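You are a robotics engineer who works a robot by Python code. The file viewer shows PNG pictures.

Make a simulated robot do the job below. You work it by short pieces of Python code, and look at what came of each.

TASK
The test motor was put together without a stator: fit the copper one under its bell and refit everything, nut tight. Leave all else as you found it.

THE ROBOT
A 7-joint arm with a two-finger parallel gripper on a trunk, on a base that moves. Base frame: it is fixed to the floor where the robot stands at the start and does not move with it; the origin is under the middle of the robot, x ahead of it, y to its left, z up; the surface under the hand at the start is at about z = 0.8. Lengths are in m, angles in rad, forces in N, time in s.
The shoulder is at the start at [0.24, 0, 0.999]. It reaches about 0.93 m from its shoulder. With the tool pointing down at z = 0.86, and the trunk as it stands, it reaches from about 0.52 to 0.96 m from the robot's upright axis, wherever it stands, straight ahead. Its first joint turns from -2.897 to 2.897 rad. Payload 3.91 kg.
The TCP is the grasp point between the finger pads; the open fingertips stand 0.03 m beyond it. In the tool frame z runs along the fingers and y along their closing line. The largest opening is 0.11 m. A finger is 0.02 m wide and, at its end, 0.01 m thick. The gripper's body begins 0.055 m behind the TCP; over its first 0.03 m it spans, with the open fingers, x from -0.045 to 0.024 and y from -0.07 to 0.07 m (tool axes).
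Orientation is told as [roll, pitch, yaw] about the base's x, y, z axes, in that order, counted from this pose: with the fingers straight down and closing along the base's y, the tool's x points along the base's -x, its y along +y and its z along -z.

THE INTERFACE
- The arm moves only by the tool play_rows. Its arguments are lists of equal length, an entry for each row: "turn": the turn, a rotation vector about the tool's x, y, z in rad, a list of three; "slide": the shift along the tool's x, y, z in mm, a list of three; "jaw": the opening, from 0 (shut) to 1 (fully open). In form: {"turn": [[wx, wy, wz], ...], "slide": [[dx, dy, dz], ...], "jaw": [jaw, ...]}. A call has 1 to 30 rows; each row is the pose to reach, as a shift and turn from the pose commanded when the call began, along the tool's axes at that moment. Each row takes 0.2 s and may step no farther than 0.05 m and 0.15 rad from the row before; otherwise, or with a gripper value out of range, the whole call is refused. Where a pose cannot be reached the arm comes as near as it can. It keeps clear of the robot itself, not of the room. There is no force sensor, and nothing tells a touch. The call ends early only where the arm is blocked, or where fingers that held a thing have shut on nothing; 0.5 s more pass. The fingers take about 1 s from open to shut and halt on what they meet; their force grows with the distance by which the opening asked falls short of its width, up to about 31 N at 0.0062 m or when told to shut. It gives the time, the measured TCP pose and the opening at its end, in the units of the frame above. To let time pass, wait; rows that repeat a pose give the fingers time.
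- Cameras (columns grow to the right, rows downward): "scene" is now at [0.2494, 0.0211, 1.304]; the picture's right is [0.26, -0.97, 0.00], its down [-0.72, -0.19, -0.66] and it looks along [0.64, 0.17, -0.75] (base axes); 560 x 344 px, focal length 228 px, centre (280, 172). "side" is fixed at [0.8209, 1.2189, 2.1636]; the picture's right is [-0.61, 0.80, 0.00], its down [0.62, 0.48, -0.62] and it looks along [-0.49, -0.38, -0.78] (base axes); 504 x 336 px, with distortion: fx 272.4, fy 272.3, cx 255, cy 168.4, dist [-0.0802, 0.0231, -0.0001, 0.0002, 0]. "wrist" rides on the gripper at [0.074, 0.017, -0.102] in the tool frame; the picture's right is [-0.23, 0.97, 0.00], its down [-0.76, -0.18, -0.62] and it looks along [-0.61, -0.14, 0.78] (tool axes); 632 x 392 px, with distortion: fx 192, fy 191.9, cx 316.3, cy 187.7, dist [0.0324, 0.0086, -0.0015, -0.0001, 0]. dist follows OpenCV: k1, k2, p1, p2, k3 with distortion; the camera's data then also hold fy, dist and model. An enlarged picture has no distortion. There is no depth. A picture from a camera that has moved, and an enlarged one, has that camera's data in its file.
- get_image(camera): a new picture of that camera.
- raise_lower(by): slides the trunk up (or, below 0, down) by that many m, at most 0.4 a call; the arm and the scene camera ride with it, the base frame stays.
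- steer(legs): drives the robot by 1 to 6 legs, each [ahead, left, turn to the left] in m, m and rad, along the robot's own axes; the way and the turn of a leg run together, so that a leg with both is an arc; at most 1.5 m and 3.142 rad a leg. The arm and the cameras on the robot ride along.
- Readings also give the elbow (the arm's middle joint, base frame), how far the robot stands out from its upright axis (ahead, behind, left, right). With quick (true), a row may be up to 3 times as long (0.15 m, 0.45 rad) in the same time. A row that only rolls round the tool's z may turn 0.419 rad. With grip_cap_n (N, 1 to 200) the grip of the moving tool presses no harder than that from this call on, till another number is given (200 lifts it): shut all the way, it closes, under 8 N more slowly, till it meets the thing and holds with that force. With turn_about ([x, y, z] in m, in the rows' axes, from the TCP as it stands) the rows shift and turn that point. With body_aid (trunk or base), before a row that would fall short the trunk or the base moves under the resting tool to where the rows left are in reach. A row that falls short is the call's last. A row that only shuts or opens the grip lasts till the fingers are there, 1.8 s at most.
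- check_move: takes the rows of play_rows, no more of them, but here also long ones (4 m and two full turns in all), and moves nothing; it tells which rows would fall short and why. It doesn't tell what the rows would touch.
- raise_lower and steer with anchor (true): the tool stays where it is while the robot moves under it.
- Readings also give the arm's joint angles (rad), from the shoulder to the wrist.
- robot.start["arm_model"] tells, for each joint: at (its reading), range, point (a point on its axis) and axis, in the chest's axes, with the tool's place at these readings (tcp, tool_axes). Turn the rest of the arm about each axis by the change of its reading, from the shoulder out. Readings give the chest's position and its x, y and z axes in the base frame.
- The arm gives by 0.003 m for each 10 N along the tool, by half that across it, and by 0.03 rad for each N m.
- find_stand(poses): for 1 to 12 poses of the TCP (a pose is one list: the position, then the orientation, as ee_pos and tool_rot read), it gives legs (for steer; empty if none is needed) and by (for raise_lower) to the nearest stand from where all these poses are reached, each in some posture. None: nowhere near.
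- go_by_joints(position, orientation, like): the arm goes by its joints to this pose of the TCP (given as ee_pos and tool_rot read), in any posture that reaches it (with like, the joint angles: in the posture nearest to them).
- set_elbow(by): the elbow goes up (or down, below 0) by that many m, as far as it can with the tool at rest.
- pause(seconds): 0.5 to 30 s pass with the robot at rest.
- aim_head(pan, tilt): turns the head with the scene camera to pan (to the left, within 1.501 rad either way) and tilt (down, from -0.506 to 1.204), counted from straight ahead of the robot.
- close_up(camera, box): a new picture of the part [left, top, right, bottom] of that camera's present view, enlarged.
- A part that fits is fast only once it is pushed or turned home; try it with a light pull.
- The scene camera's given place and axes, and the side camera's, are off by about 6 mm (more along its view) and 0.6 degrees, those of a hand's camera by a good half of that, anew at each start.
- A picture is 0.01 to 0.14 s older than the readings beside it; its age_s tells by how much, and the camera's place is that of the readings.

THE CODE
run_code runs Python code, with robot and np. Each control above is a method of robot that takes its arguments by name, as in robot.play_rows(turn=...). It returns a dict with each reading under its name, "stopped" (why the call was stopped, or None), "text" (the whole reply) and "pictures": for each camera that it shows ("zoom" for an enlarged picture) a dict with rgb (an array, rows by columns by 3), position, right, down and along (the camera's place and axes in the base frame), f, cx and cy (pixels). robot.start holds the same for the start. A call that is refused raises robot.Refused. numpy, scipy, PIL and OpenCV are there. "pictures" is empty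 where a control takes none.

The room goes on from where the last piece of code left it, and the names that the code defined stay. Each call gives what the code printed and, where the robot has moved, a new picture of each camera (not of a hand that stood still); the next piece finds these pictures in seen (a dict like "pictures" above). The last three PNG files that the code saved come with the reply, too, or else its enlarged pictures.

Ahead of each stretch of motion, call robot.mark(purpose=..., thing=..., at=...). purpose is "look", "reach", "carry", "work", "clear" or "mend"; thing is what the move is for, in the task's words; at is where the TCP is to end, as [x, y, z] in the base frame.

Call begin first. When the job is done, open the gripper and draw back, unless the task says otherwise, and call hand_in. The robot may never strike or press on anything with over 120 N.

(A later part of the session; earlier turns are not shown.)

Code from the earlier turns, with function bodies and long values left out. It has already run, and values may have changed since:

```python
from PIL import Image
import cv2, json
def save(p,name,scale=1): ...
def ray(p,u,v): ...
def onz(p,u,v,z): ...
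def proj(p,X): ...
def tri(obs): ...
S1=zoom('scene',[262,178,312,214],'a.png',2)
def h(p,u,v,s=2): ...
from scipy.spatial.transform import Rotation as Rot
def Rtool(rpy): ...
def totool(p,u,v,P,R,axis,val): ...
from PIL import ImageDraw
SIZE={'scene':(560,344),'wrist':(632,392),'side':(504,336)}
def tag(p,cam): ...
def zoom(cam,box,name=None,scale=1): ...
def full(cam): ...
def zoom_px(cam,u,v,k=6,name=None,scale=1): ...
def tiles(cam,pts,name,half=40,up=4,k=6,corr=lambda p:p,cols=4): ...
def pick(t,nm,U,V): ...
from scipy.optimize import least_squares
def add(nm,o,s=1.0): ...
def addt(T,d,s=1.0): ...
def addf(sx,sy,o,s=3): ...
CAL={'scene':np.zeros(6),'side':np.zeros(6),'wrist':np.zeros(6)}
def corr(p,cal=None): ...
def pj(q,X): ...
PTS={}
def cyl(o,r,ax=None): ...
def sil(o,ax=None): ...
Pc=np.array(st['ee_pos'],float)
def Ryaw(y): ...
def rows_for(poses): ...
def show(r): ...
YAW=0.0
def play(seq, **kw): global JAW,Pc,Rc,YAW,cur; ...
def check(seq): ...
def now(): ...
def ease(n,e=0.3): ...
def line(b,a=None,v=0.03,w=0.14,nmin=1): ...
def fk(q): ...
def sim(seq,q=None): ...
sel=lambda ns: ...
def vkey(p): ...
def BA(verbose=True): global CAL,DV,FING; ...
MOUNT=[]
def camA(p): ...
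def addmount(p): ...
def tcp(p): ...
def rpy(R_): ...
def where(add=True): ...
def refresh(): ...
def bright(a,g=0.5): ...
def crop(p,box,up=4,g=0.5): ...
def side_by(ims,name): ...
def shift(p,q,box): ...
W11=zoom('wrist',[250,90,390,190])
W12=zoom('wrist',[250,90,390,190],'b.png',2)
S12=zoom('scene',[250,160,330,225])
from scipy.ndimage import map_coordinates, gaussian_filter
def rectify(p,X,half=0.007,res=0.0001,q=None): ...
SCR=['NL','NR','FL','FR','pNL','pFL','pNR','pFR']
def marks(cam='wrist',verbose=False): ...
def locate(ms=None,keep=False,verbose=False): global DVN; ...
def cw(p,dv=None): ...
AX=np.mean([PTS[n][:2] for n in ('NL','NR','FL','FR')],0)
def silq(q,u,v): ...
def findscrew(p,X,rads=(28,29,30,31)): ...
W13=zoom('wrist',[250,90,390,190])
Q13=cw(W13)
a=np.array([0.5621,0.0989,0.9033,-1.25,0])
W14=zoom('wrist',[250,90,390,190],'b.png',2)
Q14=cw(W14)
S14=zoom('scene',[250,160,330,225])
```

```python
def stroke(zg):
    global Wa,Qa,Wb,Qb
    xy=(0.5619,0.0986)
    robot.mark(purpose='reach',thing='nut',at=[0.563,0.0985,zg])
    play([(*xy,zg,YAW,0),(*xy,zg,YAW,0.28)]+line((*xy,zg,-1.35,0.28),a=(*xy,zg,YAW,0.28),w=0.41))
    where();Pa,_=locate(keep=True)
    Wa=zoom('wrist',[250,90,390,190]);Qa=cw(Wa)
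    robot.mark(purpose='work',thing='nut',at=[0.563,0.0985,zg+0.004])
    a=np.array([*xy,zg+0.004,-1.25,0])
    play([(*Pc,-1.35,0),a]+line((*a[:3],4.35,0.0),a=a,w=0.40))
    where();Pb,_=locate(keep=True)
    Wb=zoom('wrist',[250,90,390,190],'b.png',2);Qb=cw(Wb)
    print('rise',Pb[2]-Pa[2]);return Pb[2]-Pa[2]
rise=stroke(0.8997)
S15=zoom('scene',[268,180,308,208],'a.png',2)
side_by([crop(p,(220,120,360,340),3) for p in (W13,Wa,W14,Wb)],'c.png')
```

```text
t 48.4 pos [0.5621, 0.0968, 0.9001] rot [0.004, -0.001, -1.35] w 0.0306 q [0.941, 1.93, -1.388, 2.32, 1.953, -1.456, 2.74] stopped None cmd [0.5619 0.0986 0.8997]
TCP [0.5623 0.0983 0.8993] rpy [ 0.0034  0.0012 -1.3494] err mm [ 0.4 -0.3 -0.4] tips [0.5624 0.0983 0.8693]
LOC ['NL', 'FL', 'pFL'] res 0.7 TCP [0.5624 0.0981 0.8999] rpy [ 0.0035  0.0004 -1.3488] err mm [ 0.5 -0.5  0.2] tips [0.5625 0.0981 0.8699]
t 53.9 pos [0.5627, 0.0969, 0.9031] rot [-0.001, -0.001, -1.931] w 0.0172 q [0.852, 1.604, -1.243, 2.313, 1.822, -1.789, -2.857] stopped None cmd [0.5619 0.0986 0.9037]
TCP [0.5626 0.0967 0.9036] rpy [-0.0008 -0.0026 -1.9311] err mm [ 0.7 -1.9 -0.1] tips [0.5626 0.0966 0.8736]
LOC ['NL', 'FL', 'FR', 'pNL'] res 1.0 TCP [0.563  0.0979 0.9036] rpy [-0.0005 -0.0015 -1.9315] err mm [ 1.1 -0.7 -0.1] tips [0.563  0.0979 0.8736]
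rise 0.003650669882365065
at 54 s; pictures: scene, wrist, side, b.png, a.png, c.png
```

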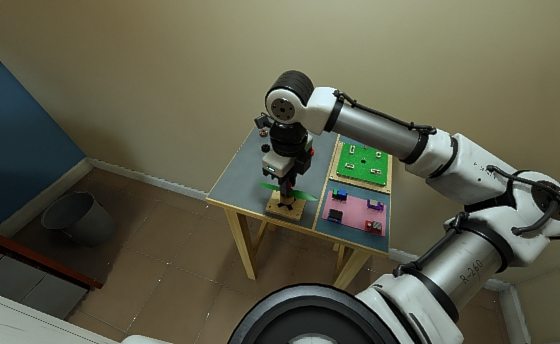

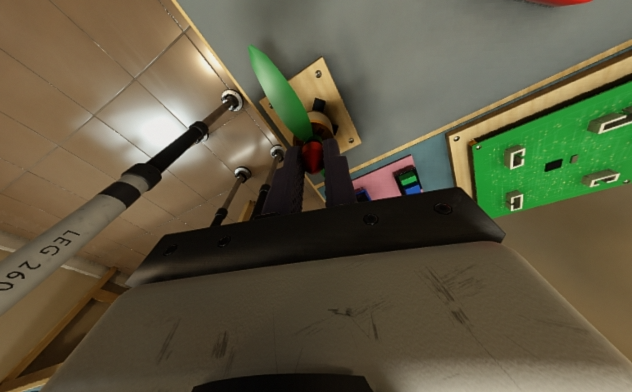

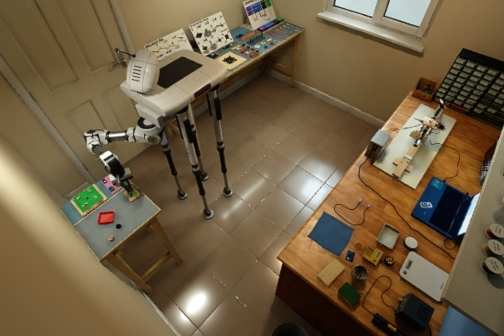

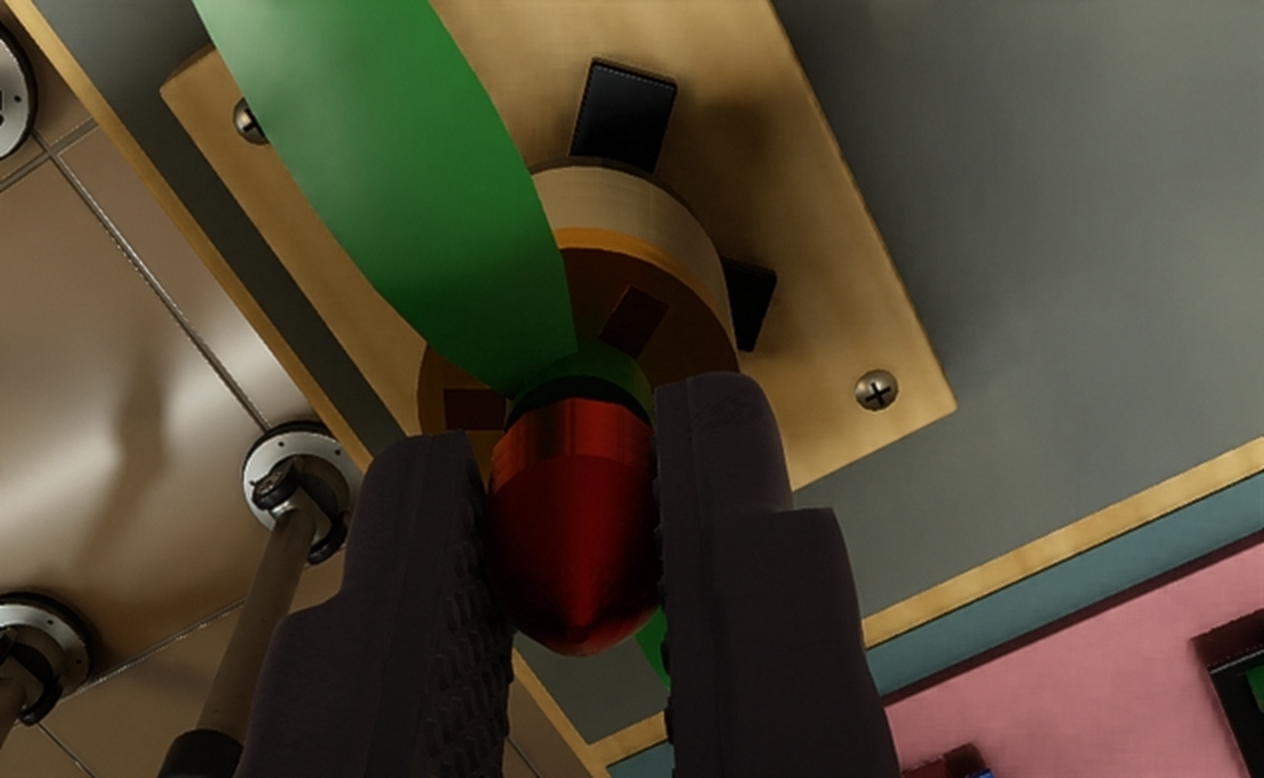

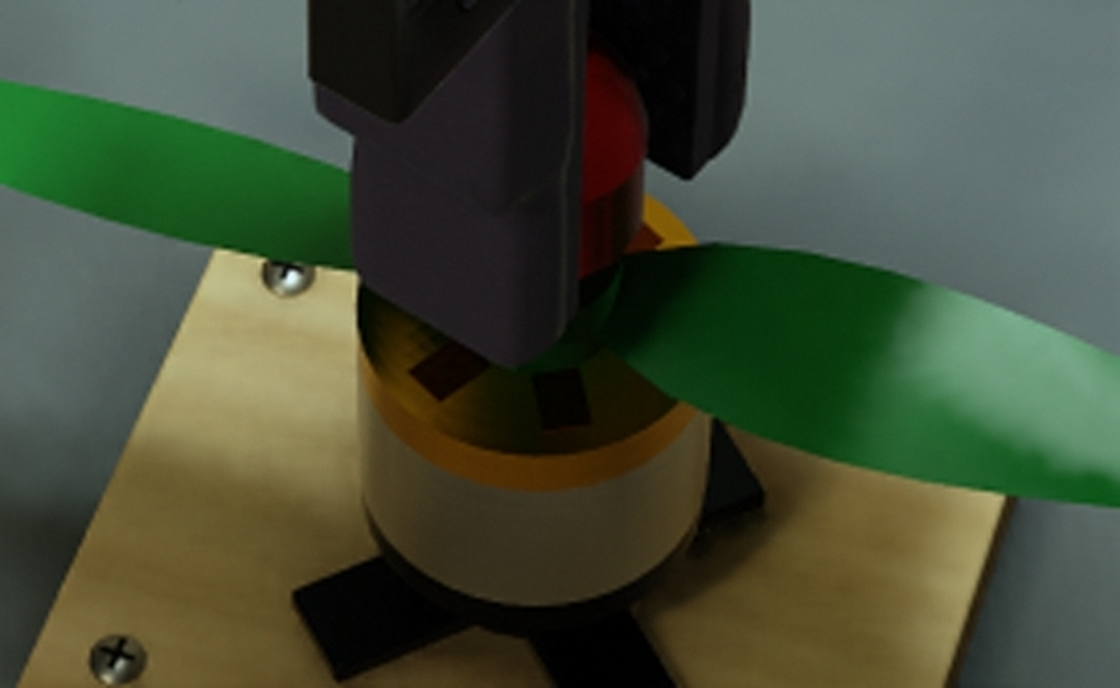

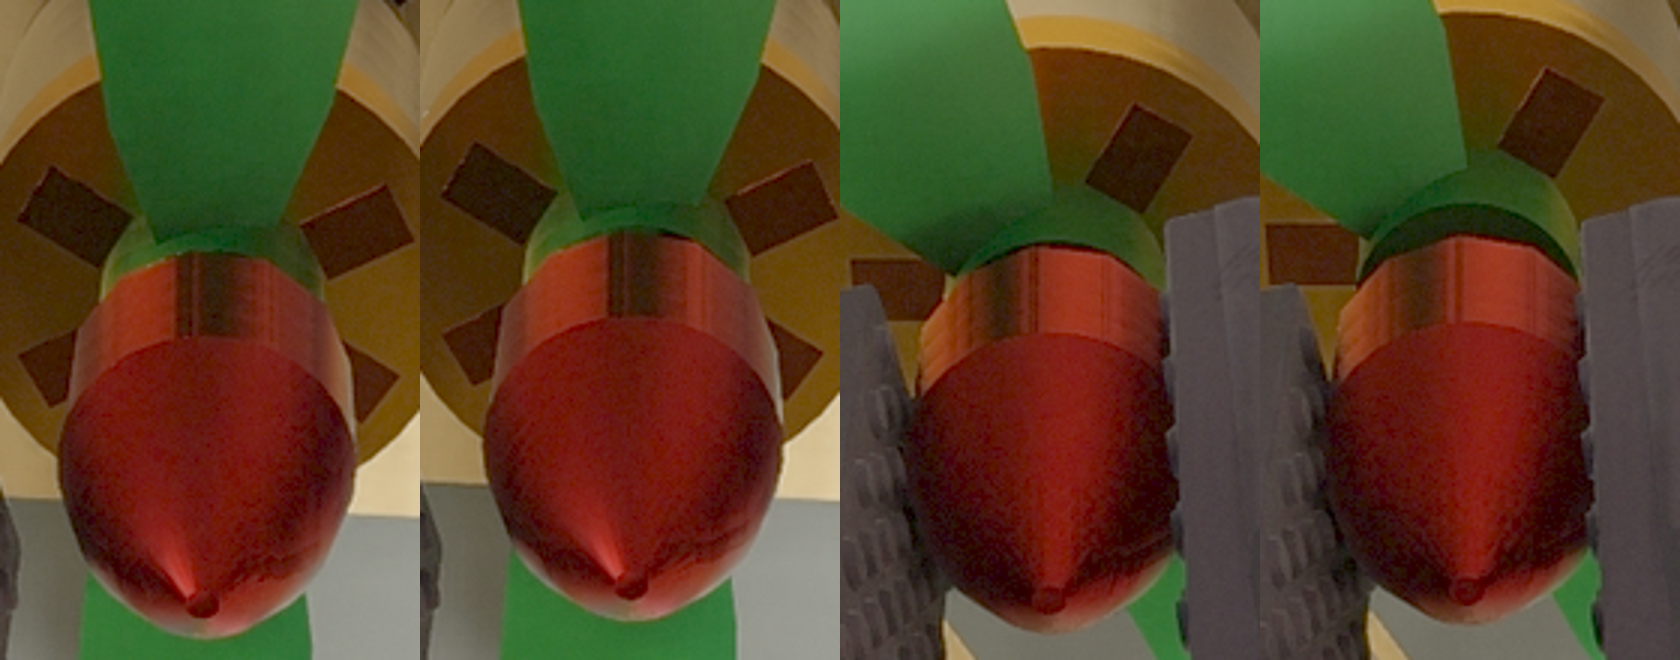

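```python
SPOS=0.0007;SROT=0.0012
refresh();BA(['tip0','cu','tNL','tFL','tNR','s1','s3'])
AX=np.mean([PTS[n][:2] for n in ('NL','NR','FL','FR')],0)
P_,R_=locate();Qb=cw(Wb)
print('tip',silq(Qb,220+(1467-1260)/3,120+591/3))
def cylq(q,u,v,r,ax=None):
    ax=AX if ax is None else ax
    O,d=ray(q,u,v);a=O[:2]-ax;b=d[:2]
    return O+np.roots([b@b,2*a@b,a@a-r*r]).real.min()*d
for rr in (0.009,0.0093): print('nut bottom vertex',cylq(Qb,220+(1462-1260)/3,120+235/3,rr),cyl(h(S1,560,292),rr))
print('hub top',cylq(Qb,220+(1470-1260)/3,120+203/3,0.008),'hub bottom',cylq(Qb,220+(1480-1260)/3,120+147/3,0.008),cyl(h(S1,559,327),0.008))
def path(wps,a=None,v=0.035,w=0.14,sm=0.012,v0=0.008,v1=0.005,acc=0.012):
    # rounded polyline through waypoints (x,y,z,yaw,jaw) with gentle start and end
    W=np.array([now() if a is None else a]+[list(x) for x in wps],float)
    L=np.r_[0,np.cumsum(np.maximum(np.linalg.norm(np.diff(W[:,:3],axis=0),axis=1),1e-4))]
    n=int(L[-1]/0.0002)+2;s=np.linspace(0,L[-1],n);ds=s[1]
    D=np.stack([np.interp(s,L,W[:,i]) for i in range(5)],1)
    k=min(int(sm/ds),n-1)
    if k>0:
        E=np.r_[2*D[0]-D[k:0:-1],D,2*D[-1]-D[-2:-k-2:-1]];D=np.stack([np.convolve(E[:,i],np.ones(2*k+1)/(2*k+1),'valid') for i in range(5)],1)
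    vv=np.minimum(v,w/np.maximum(np.abs(np.gradient(D[:,3],ds)),1e-6));vv[0]=min(vv[0],v0*0.5);vv[-1]=min(vv[-1],v1*0.5)
    for i in range(1,n): vv[i]=min(vv[i],np.sqrt(vv[i-1]**2+acc*ds))
    for i in range(n-2,-1,-1): vv[i]=min(vv[i],np.sqrt(vv[i+1]**2+acc*ds))
    t=np.r_[0,np.cumsum(ds/(0.5*(vv[1:]+vv[:-1])))];N=int(np.ceil(t[-1]))
    return [np.array([np.interp(tt,t,D[:,i]) for i in range(5)]) for tt in np.linspace(0,t[-1],N+1)[1:]]
NUT=(0.652,0.088)
pp=path([(*Pc[:2],0.935,YAW,0),(*NUT,0.915,3.35,0),(*NUT,0.85,3.0,0),(*NUT,0.8335,3.0,0)])
print(len(pp));print(np.array(pp));print(check(pp))
f=zoom('scene',[200,110,340,230]);im=Image.fromarray(f['rgb']).resize((1120,688));d=ImageDraw.Draw(im)
for X in ((*NUT,0.7975),(0.655,0.21,.7975),(0.66,0.286,.7975),(0.65,0.134,.7975),(0.58,0.215,.7975)):
    u,v=pj(corr(f),np.array(X))*2;d.ellipse([u-4,v-4,u+4,v+4],fill='yellow')
im.save('a.png')
```

```text
rms 0.476685423997825
{'scene': array([-0.0044,  0.0042,  0.0002, -0.0041, -0.0126, -0.0053]), 'side': array([ 0.0017, -0.0004, -0.0012,  0.0004,  0.0024,  0.0034]), 'wrist': array([ 0.0021,  0.0037, -0.001 ,  0.0005,  0.0005, -0.0011])} 
fing [ 0.0097  0.0007  0.0301 -0.    ] sd wrist [0.0003 0.0007 0.0009 0.0018 0.0018 0.002 ]
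dv mm/mrad
 [[-0.68  0.04  1.08 -0.36  0.03 -0.94]
 [-0.92  0.06  0.46 -0.75 -0.23  1.4 ]
 [-0.09  0.84 -0.39 -0.16 -0.18  0.2 ]
 [-0.35  0.91  0.09  0.04 -0.27  0.64]
 [ 0.24 -0.54  1.01  0.21 -0.13 -0.67]
 [-0.66  0.14 -0.28  0.01 -0.09 -0.59]
 [-0.14 -0.65 -0.95  0.45  0.15 -0.23]
 [ 0.26  0.53 -0.28  0.09 -0.11 -0.44]
 [-1.46 -0.85  0.48  0.19 -0.8   0.9 ]
 [ 0.22  1.02 -0.08 -0.26  0.15 -0.39]
 [-0.19 -0.76 -0.3   0.36 -0.04  0.34]]
cu [0.8142 0.2435 0.8166] [0.0011 0.001  0.0014]
s1 [0.5517 0.1082 0.8548] [0.0004 0.0004 0.0014]
s3 [0.5485 0.0939 0.8543] [0.0004 0.0004 0.0014]
tFL [0.926  0.2861 0.7984] [0.0014 0.0012 0.0015]
tNL [0.5301 0.3112 0.7975] [0.0008 0.001  0.0015]
tNR [ 0.501  -0.152   0.7982] [0.0007 0.001  0.0015]
tip0 [0.5626 0.0981 0.8911] [0.0003 0.0003 0.0011]
fres [ 0.5 -0.   0.5 -1.9 -0.5  0.3 -0.1 -0.1 -1.1 -0.1 -0.9  0.2 -0.1  0.1
  0.5 -0.1  0.5  0.6 -0.3 -0.1  0.6 -0.2  0.8  0.8]
axis [0.5626 0.0981 0.811 ]
LOC ['NL', 'FL', 'FR', 'pNL'] res 0.4 TCP [0.5629 0.0973 0.9034] rpy [-0.0008 -0.0015 -1.931 ] err mm [ 1.  -1.3 -0.3] tips [0.5628 0.0973 0.8734]
tip [0.5631 0.0978 0.8987]
nut bottom vertex [0.5676 0.1056 0.8709] [0.5539 0.096  0.8634]
nut bottom vertex [0.5677 0.1059 0.8715] [0.5536 0.096  0.8638]
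hub top [0.5673 0.1046 0.8638] hub bottom [0.5678 0.1042 0.8544] [0.5548 0.0962 0.8546]
15
[[0.5619 0.0986 0.9105 4.35   0.    ]
 [0.5619 0.0986 0.923  4.35   0.    ]
 [0.5677 0.0979 0.9327 4.2851 0.    ]
 [0.5798 0.0965 0.931  4.1515 0.    ]
 [0.5921 0.095  0.9283 4.0145 0.    ]
 [0.6045 0.0936 0.9255 3.8775 0.    ]
 [0.6168 0.0921 0.9228 3.7404 0.    ]
 [0.6292 0.0907 0.9201 3.6034 0.    ]
 [0.6415 0.0892 0.9173 3.4664 0.    ]
 [0.6509 0.0881 0.9094 3.3309 0.    ]
 [0.652  0.088  0.8892 3.211  0.    ]
 [0.652  0.088  0.8667 3.0899 0.    ]
 [0.652  0.088  0.8499 3.016  0.    ]
 [0.652  0.088  0.8388 3.0001 0.    ]
 [0.652  0.088  0.8335 3.     0.    ]]
every row is in reach
at 54 s; pictures: scene, wrist, side, a.png
```

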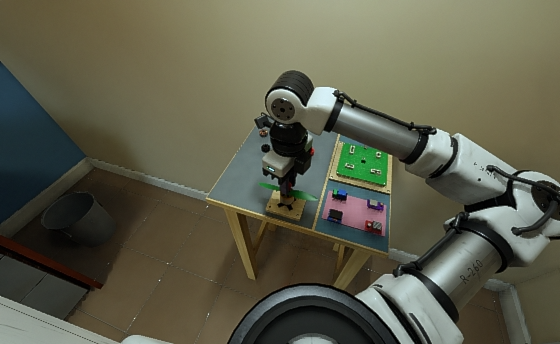

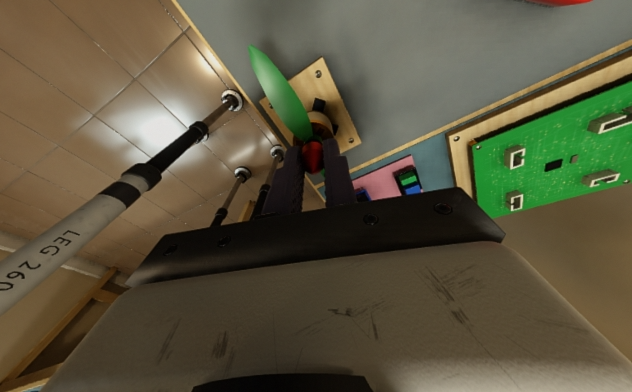

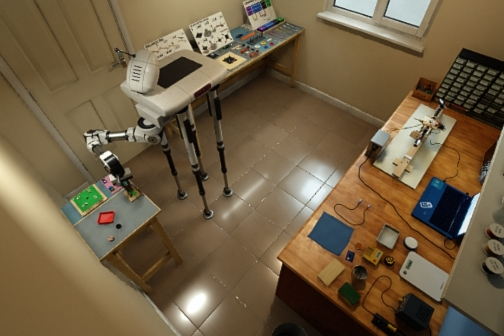

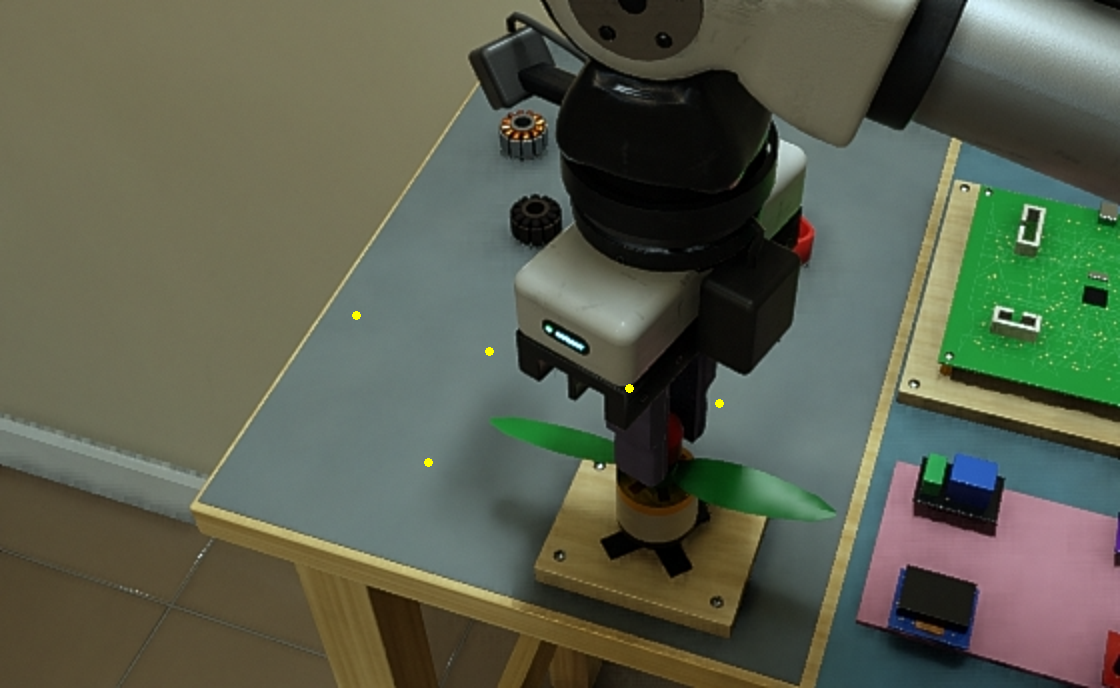

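```python
robot.mark(purpose='carry',thing='nut',at=[*NUT,0.83])
r=play(path([(*Pc[:2],0.935,YAW,0),(*NUT,0.915,3.35,0),(*NUT,0.85,3.0,0),(*NUT,0.8325,3.0,0)])+[(*NUT,0.8299,3.0,0)])
where();locate(keep=True)
WN=zoom('wrist',[250,90,390,190],'b.png',2);QN=cw(WN)
SN=zoom('scene',[250,160,330,225],'a.png',2)
DN=zoom('side',[100,170,150,207],'c.png',2)
```

```text
t 57.3 pos [0.6527, 0.0866, 0.8311] rot [-0.001, -0.002, 3.002] w 0.0172 q [0.845, 1.691, -1.543, 2.089, 1.691, -1.534, -1.758] stopped None cmd [0.652  0.088  0.8299]
TCP [0.6528 0.0859 0.8311] rpy [-0.0007 -0.0007  3.0019] err mm [ 0.8 -2.1  1.2] tips [0.6528 0.0859 0.8011]
LOC ['pNL'] res 0.0 TCP [0.6525 0.0865 0.8311] rpy [-0.001  -0.0014  3.0019] err mm [ 0.5 -1.5  1.2] tips [0.6525 0.0865 0.8011]
at 57 s; pictures: scene, wrist, side, b.png, a.png, c.png
```

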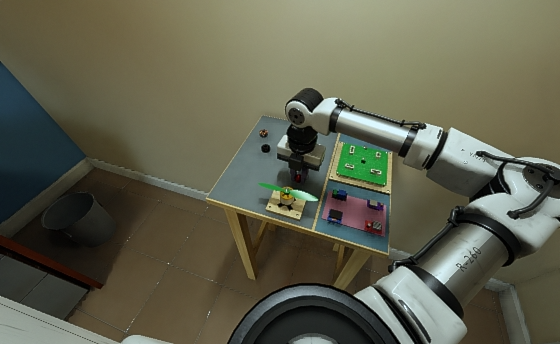

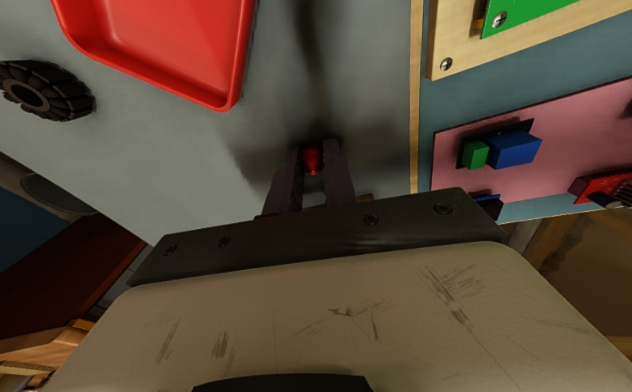

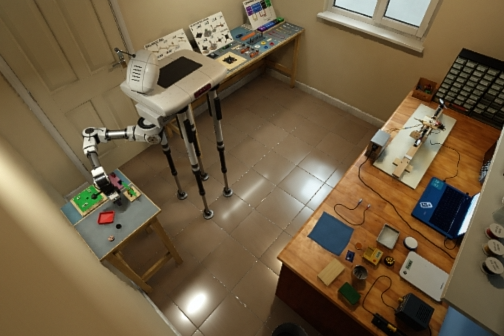

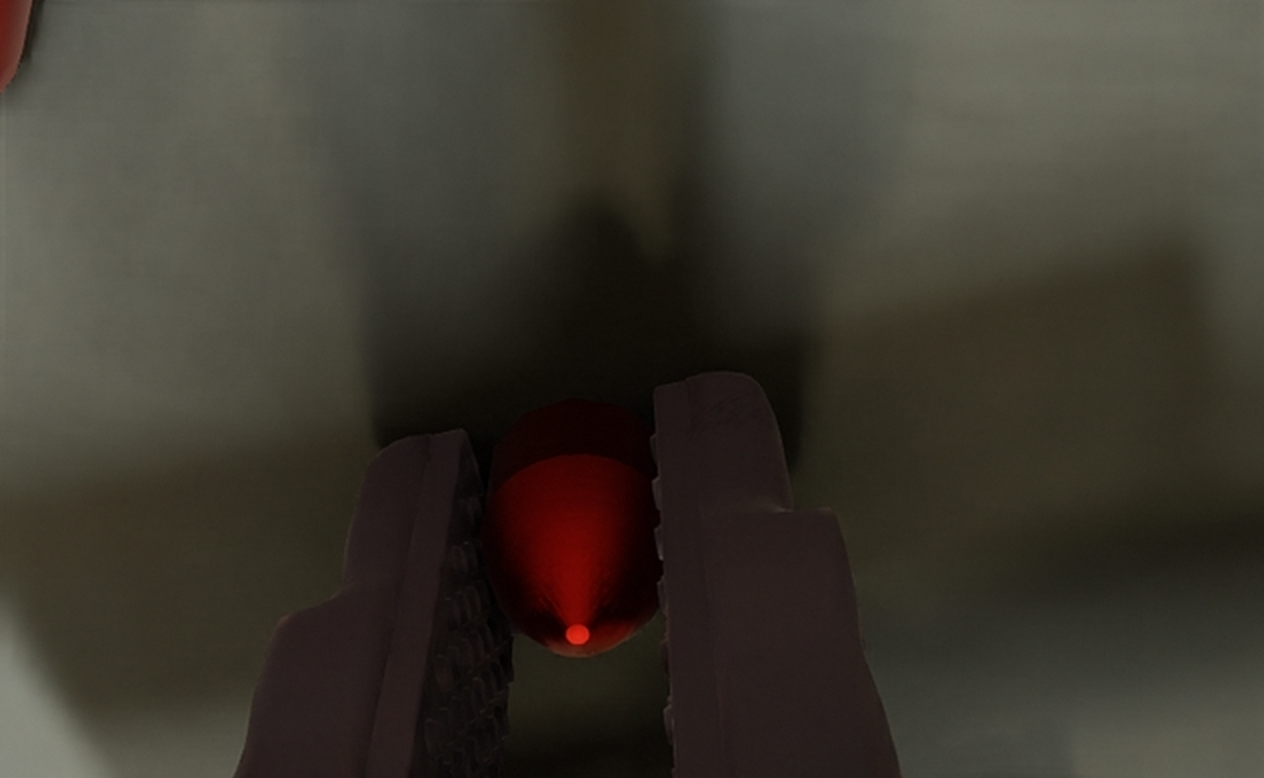

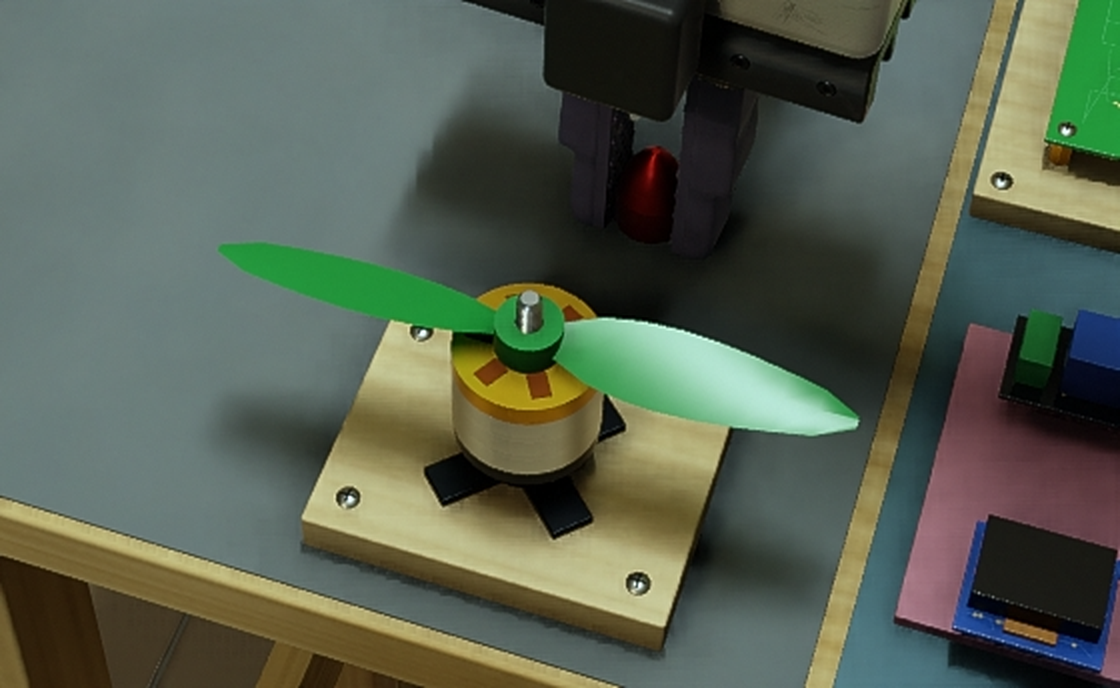

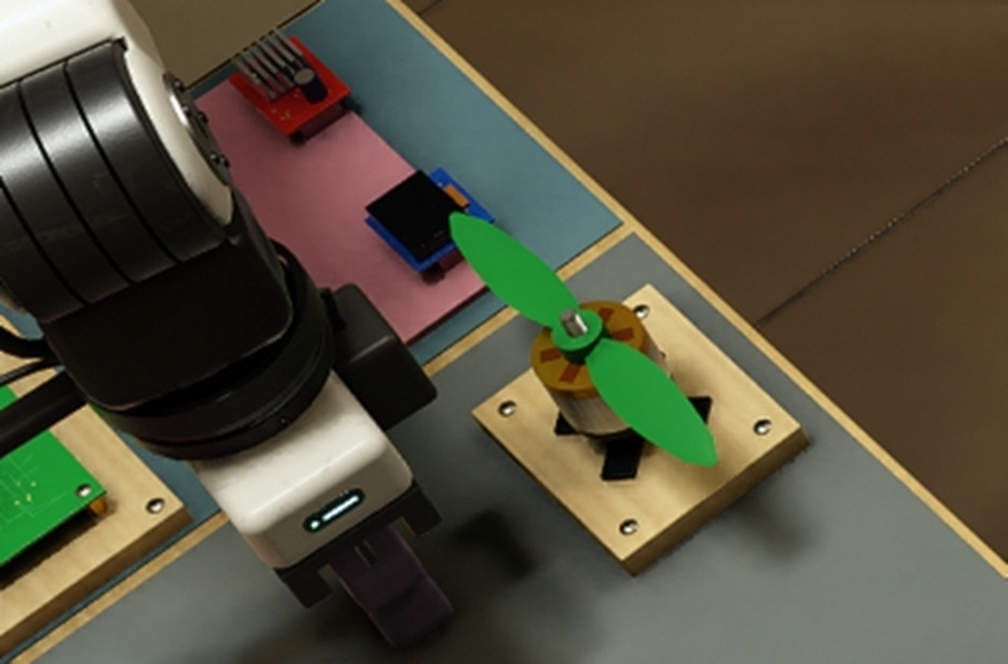

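```python
print('nut tip on table',onz(QN,*h(WN,577,634)[1:],0.8264))
NUTP=onz(QN,*h(WN,577,634)[1:],0.8264)
robot.mark(purpose='clear',thing='nut',at=[*NUT,0.88])
r=play([(*NUT,0.8303,3.0,0.17),(*NUT,0.8303,3.0,0.3)])
WN2=zoom('wrist',[250,90,390,190])
robot.mark(purpose='reach',thing='propeller',at=[float(AX[0]),float(AX[1]),0.886])
XY=(0.5619,0.0988)
r=play(path([(*NUT,0.875,2.9,0.3),(0.64,0.089,0.925,2.5,0.3),(*XY,0.928,1.56,0.3),(*XY,0.91,1.508,0.3),(*XY,0.8875,1.508,0.28)]))
where();locate(keep=True)
WP=zoom('wrist',[250,90,390,190],'b.png',2);QP=cw(WP)
SP=zoom('scene',[250,160,330,225],'a.png',2)
DP=zoom('side',[100,170,150,207],'c.png',2)
```

```text
nut tip on table [0.653  0.0864 0.8264]
t 58.0 pos [0.6531, 0.0866, 0.8309] rot [-0.001, -0.002, 3.002] w 0.0332 q [0.841, 1.691, -1.543, 2.086, 1.691, -1.536, -1.759] stopped None cmd [0.652  0.088  0.8303]
t 61.8 pos [0.5633, 0.0991, 0.8884] rot [0.0, -0.001, 1.504] w 0.0302 q [0.923, 1.854, -1.391, 2.328, 1.895, -1.503, -0.086] stopped None cmd [0.5619 0.0988 0.8875]
TCP [0.5624 0.0989 0.8884] rpy [-0.002  -0.0008  1.5057] err mm [0.5 0.1 0.9] tips [0.5625 0.0989 0.8584]
LOC ['NR', 'FR', 'pNL'] res 0.4 TCP [0.5627 0.0972 0.8882] rpy [-0.0012 -0.0002  1.505 ] err mm [ 0.8 -1.6  0.7] tips [0.5627 0.0972 0.8582]
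at 62 s; pictures: scene, wrist, side, b.png, a.png, c.png
```

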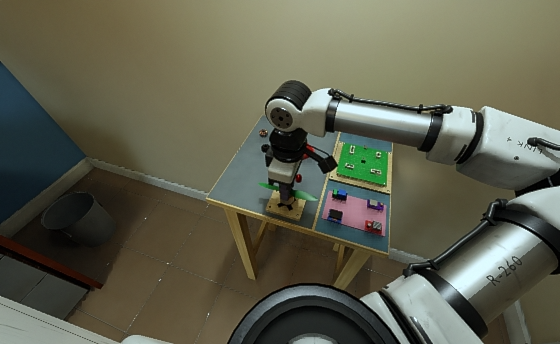

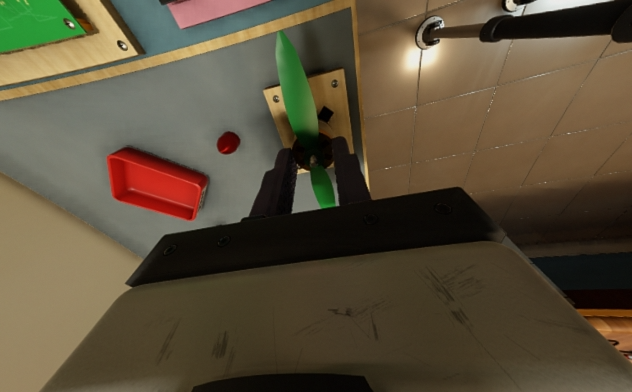

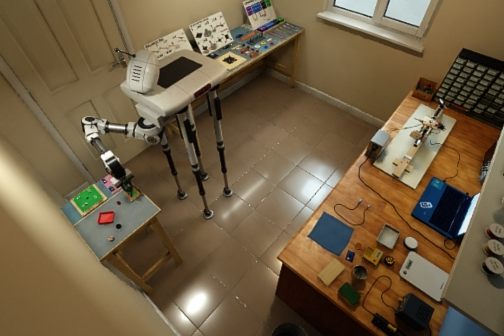

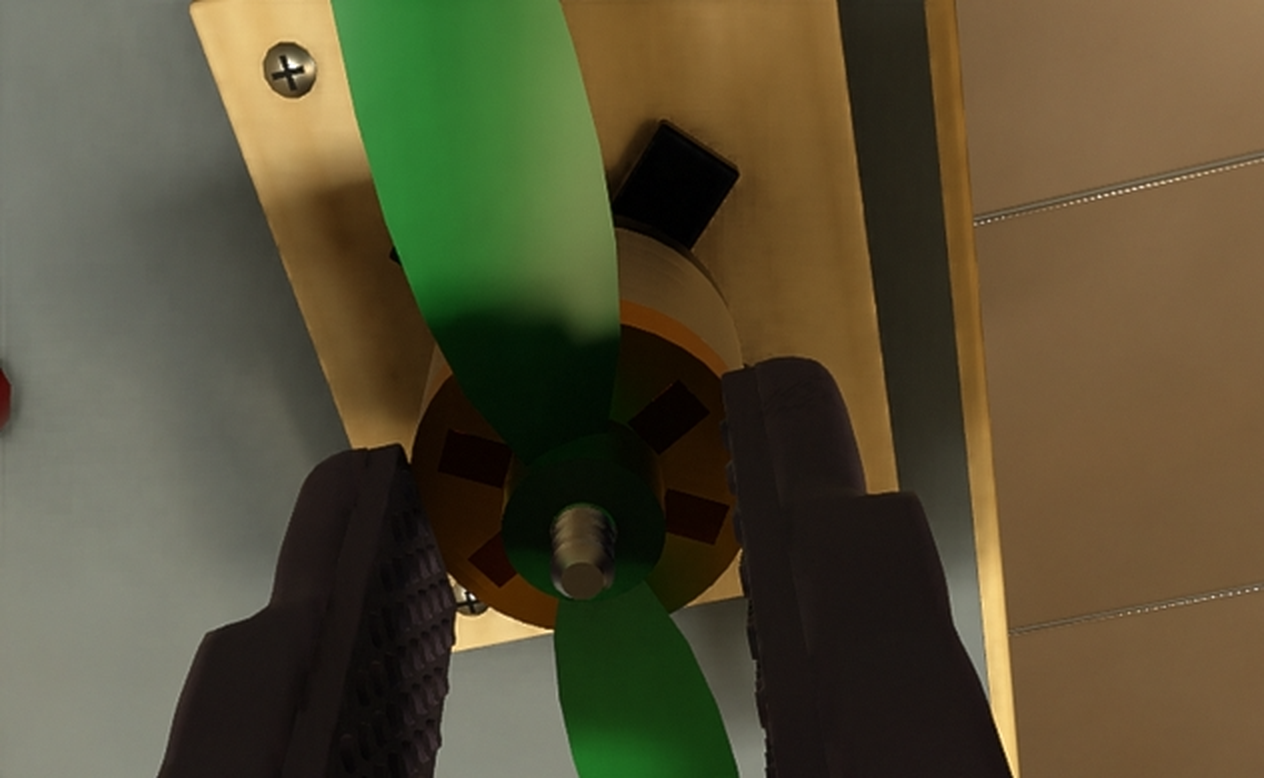

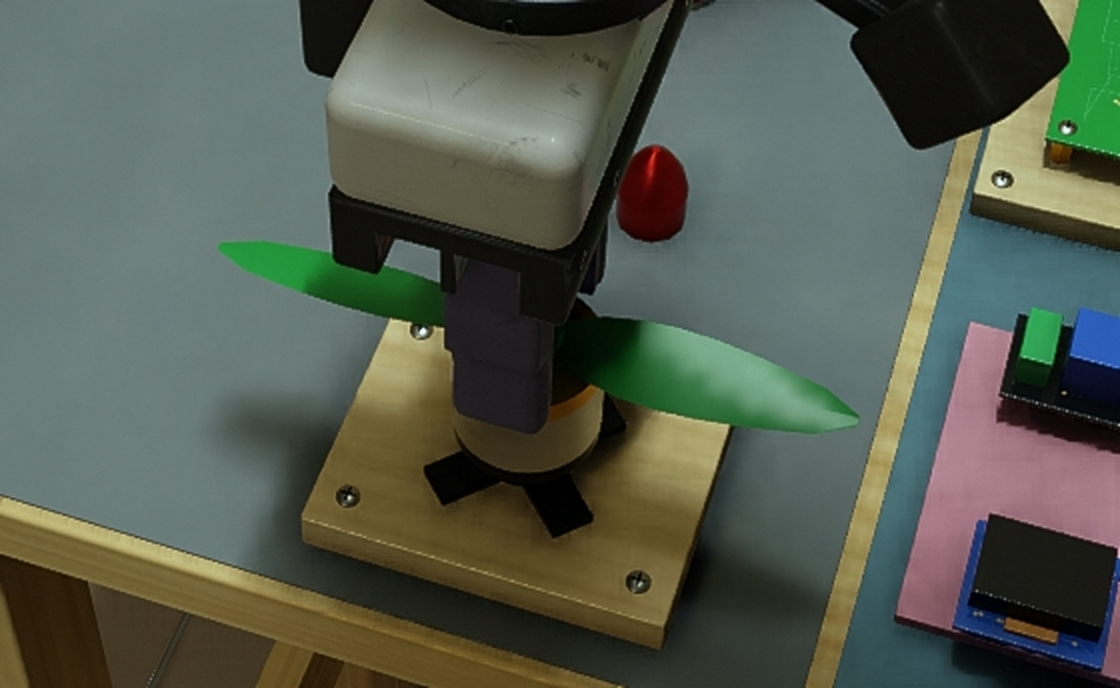

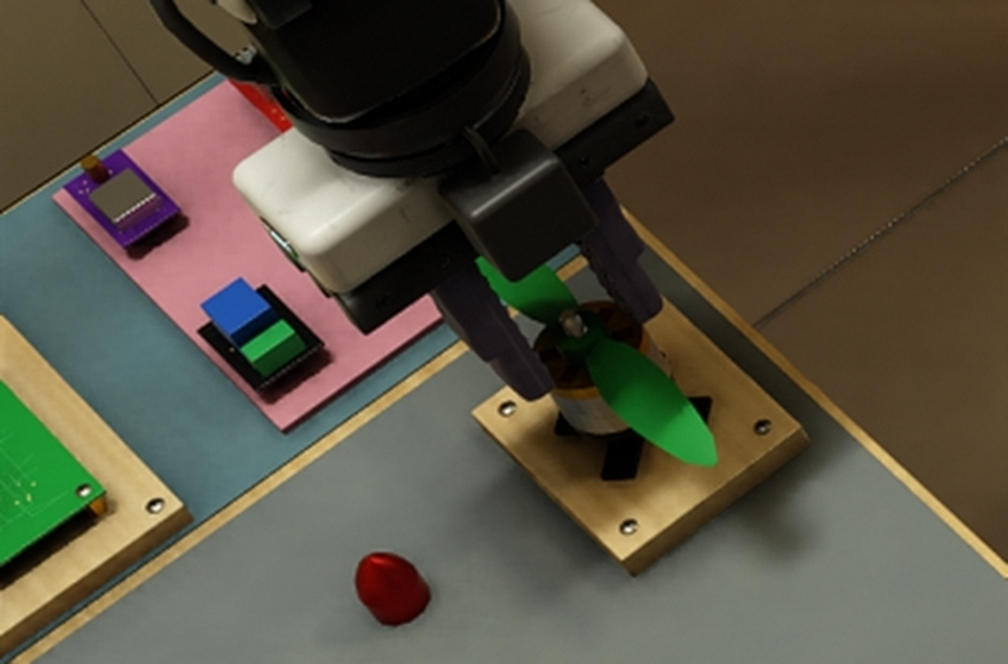

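```python
print('shaft top',silq(QP,*h(WP,581,580)[1:]),sil(h(SN,529,298)))
r=play([(0.5619,0.0994,0.8854,1.508,0.23),(0.5619,0.0994,0.8854,1.508,0.0)])
where();PG,RG=locate(keep=True)
WP2=zoom('wrist',[250,90,390,190],'a.png',2);QP2=cw(WP2)
robot.mark(purpose='carry',thing='propeller',at=[0.5626,0.098,0.92])
r=play(path([(0.5619,0.0992,0.92,1.508,0)],v=0.01,v0=0.004,v1=0.01,acc=0.005))
where();locate(keep=True)
WP3=zoom('wrist',[250,90,390,190],'b.png',2);QP3=cw(WP3)
DP=zoom('side',[100,165,150,202],'c.png',2)
```

```text
shaft top [0.5629 0.098  0.8724] (0.0002, 0.8725)
t 62.7 pos [0.5623, 0.0984, 0.8871] rot [0.0, -0.001, 1.505] w 0.0149 q [0.92, 1.852, -1.396, 2.33, 1.89, -1.499, -0.08] stopped None cmd [0.5619 0.0994 0.8854]
TCP [0.5624 0.0988 0.8854] rpy [ 0.0003 -0.0023  1.5073] err mm [ 0.5 -0.6 -0. ] tips [0.5624 0.0988 0.8554]
LOC ['NR', 'FR', 'pNL'] res 0.7 TCP [0.5624 0.098  0.8866] rpy [-0.0001 -0.0014  1.5058] err mm [ 0.5 -1.4  1.2] tips [0.5624 0.098  0.8566]
t 64.2 pos [0.5625, 0.0991, 0.9188] rot [0.0, -0.001, 1.505] w 0.0149 q [0.929, 1.888, -1.316, 2.297, 1.972, -1.543, -0.101] stopped None cmd [0.5619 0.0992 0.92  ]
TCP [0.5625 0.0996 0.9195] rpy [-0.0018  0.0001  1.5051] err mm [ 0.6  0.4 -0.5] tips [0.5625 0.0996 0.8895]
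LOC ['NL', 'NR', 'pNL'] res 1.1 TCP [0.5628 0.0983 0.9197] rpy [-0.0012  0.0001  1.5053] err mm [ 0.9 -0.9 -0.3] tips [0.5628 0.0983 0.8897]
at 64 s; pictures: scene, wrist, side, a.png, b.png, c.png
```

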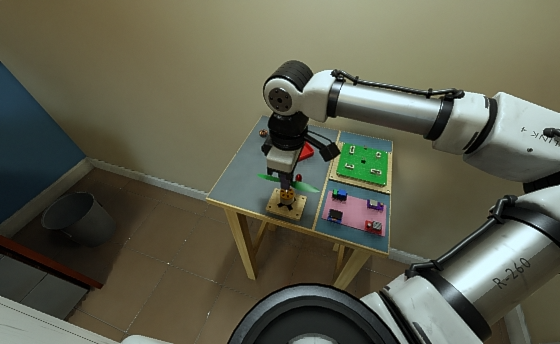

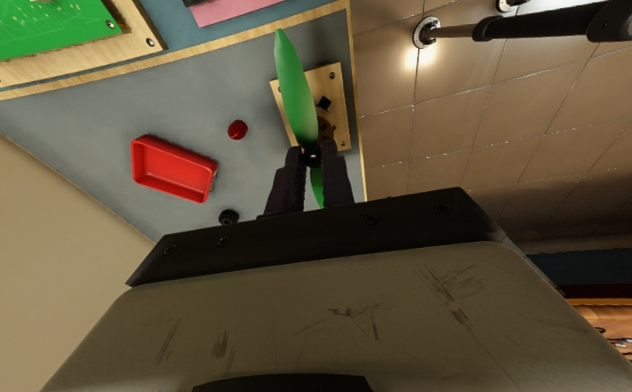

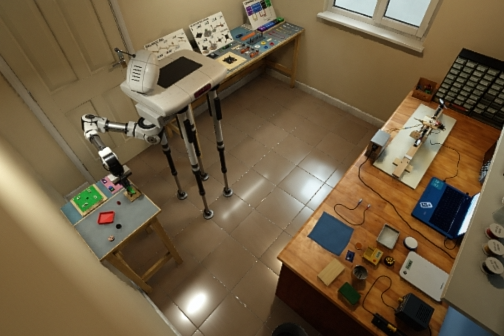

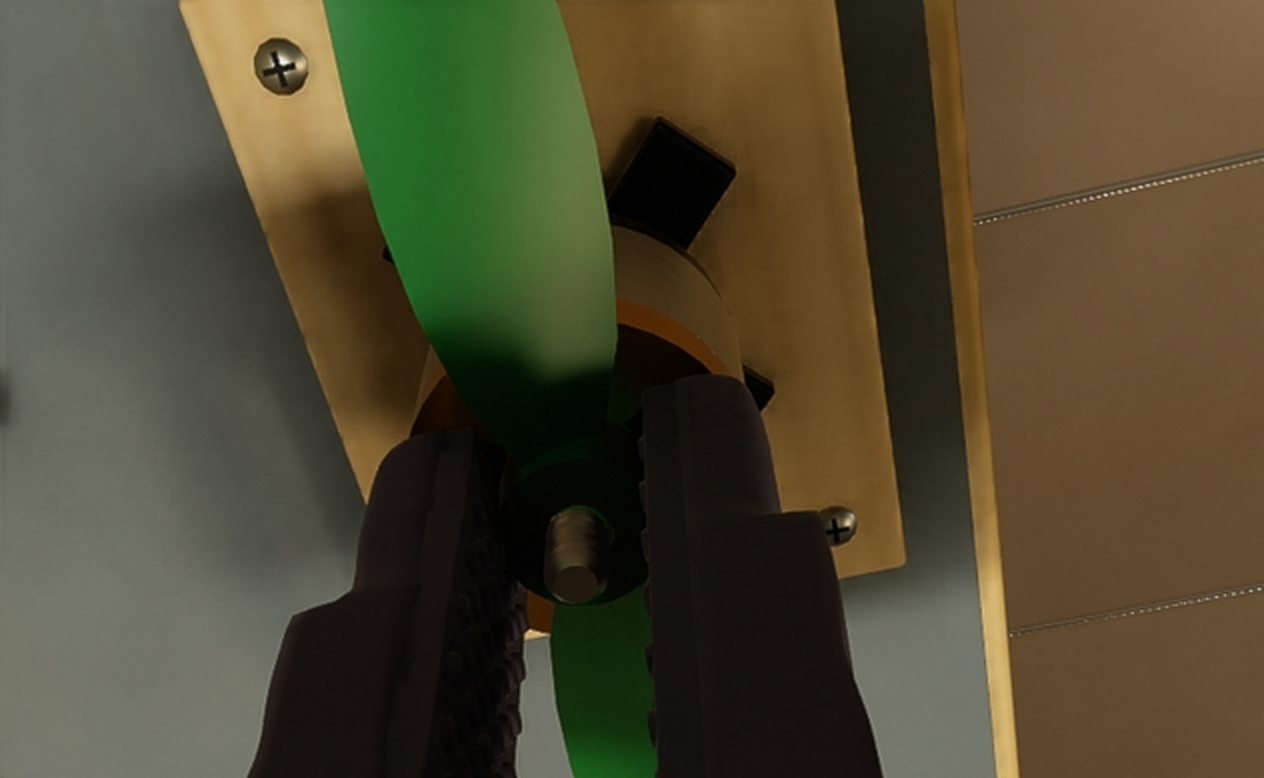

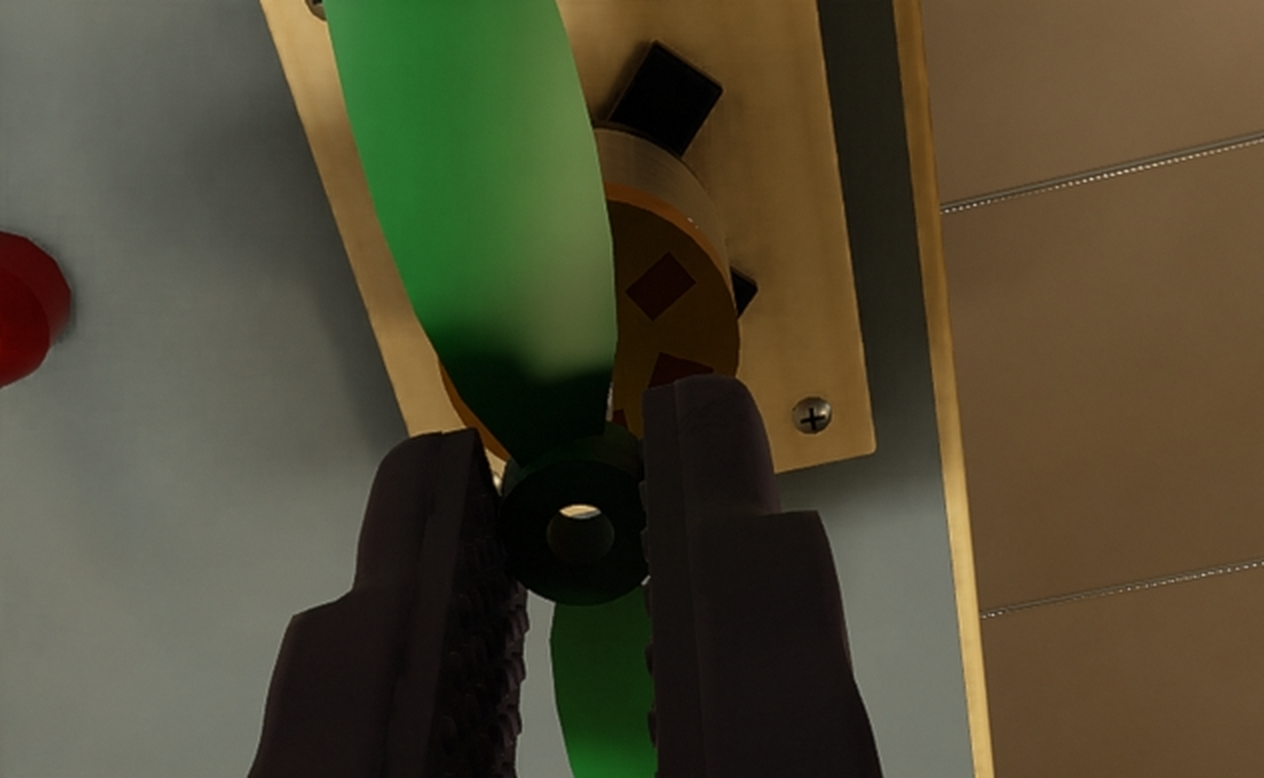

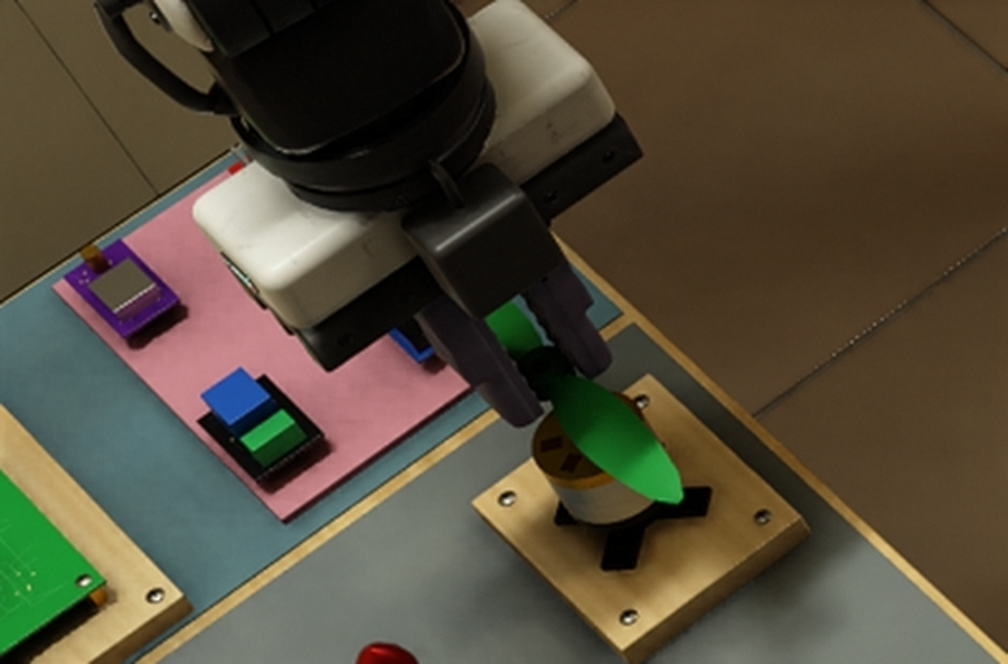

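```python
PROP=(0.665,0.205)
robot.mark(purpose='carry',thing='propeller',at=[*PROP,0.831])
r=play(path([(0.65,0.19,0.905,1.508,0),(*PROP,0.87,1.508,0),(*PROP,0.833,1.508,0)])+[(*PROP,0.8302,1.508,0)])
where();locate(keep=True,verbose=True)
WP4=zoom('wrist',[250,90,390,190],'b.png',2);QP4=cw(WP4)
SP4=zoom('scene',[225,150,325,225],'a.png',2)
SB=zoom('scene',[268,184,308,212],'c.png',2)
```

```text
t 67.0 pos [0.6657, 0.2034, 0.8307] rot [0.0, -0.001, 1.505] w 0.0148 q [0.511, 1.792, -1.632, 1.913, 1.758, -1.44, -0.122] stopped None cmd [0.665  0.205  0.8302]
TCP [0.6644 0.2033 0.8303] rpy [-0.0017 -0.0007  1.5046] err mm [-0.6 -1.7  0.1] tips [0.6645 0.2033 0.8003]
Traceback (most recent call last):
  File "code30", line 5, in <module>
    where();locate(keep=True,verbose=True)
            ~~~~~~^^^^^^^^^^^^^^^^^^^^^^^^
  File "code22", line 35, in locate
    p0=ms[0][1]
       ~~^^^
IndexError: list index out of range
at 67 s; pictures: scene, wrist, side
```

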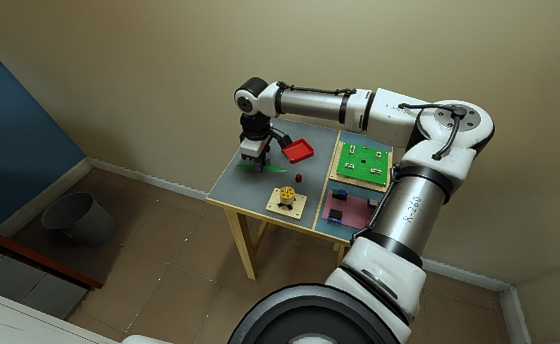

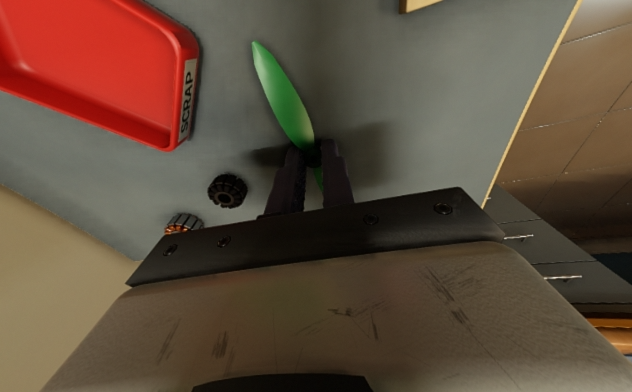

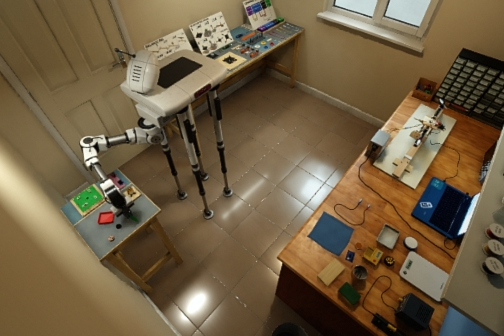

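```python
WP4=zoom('wrist',[200,30,420,220],'b.png',2)
SP4=zoom('scene',[225,140,305,195],'a.png',2)
DP4=zoom('side',[100,195,150,232],'c.png',2)
Image.fromarray(bright(WP4['rgb'],0.6)).resize((1264,778),Image.LANCZOS).save('b.png')
```

```text
at 67 s; pictures: a.png, c.png, b.png
```

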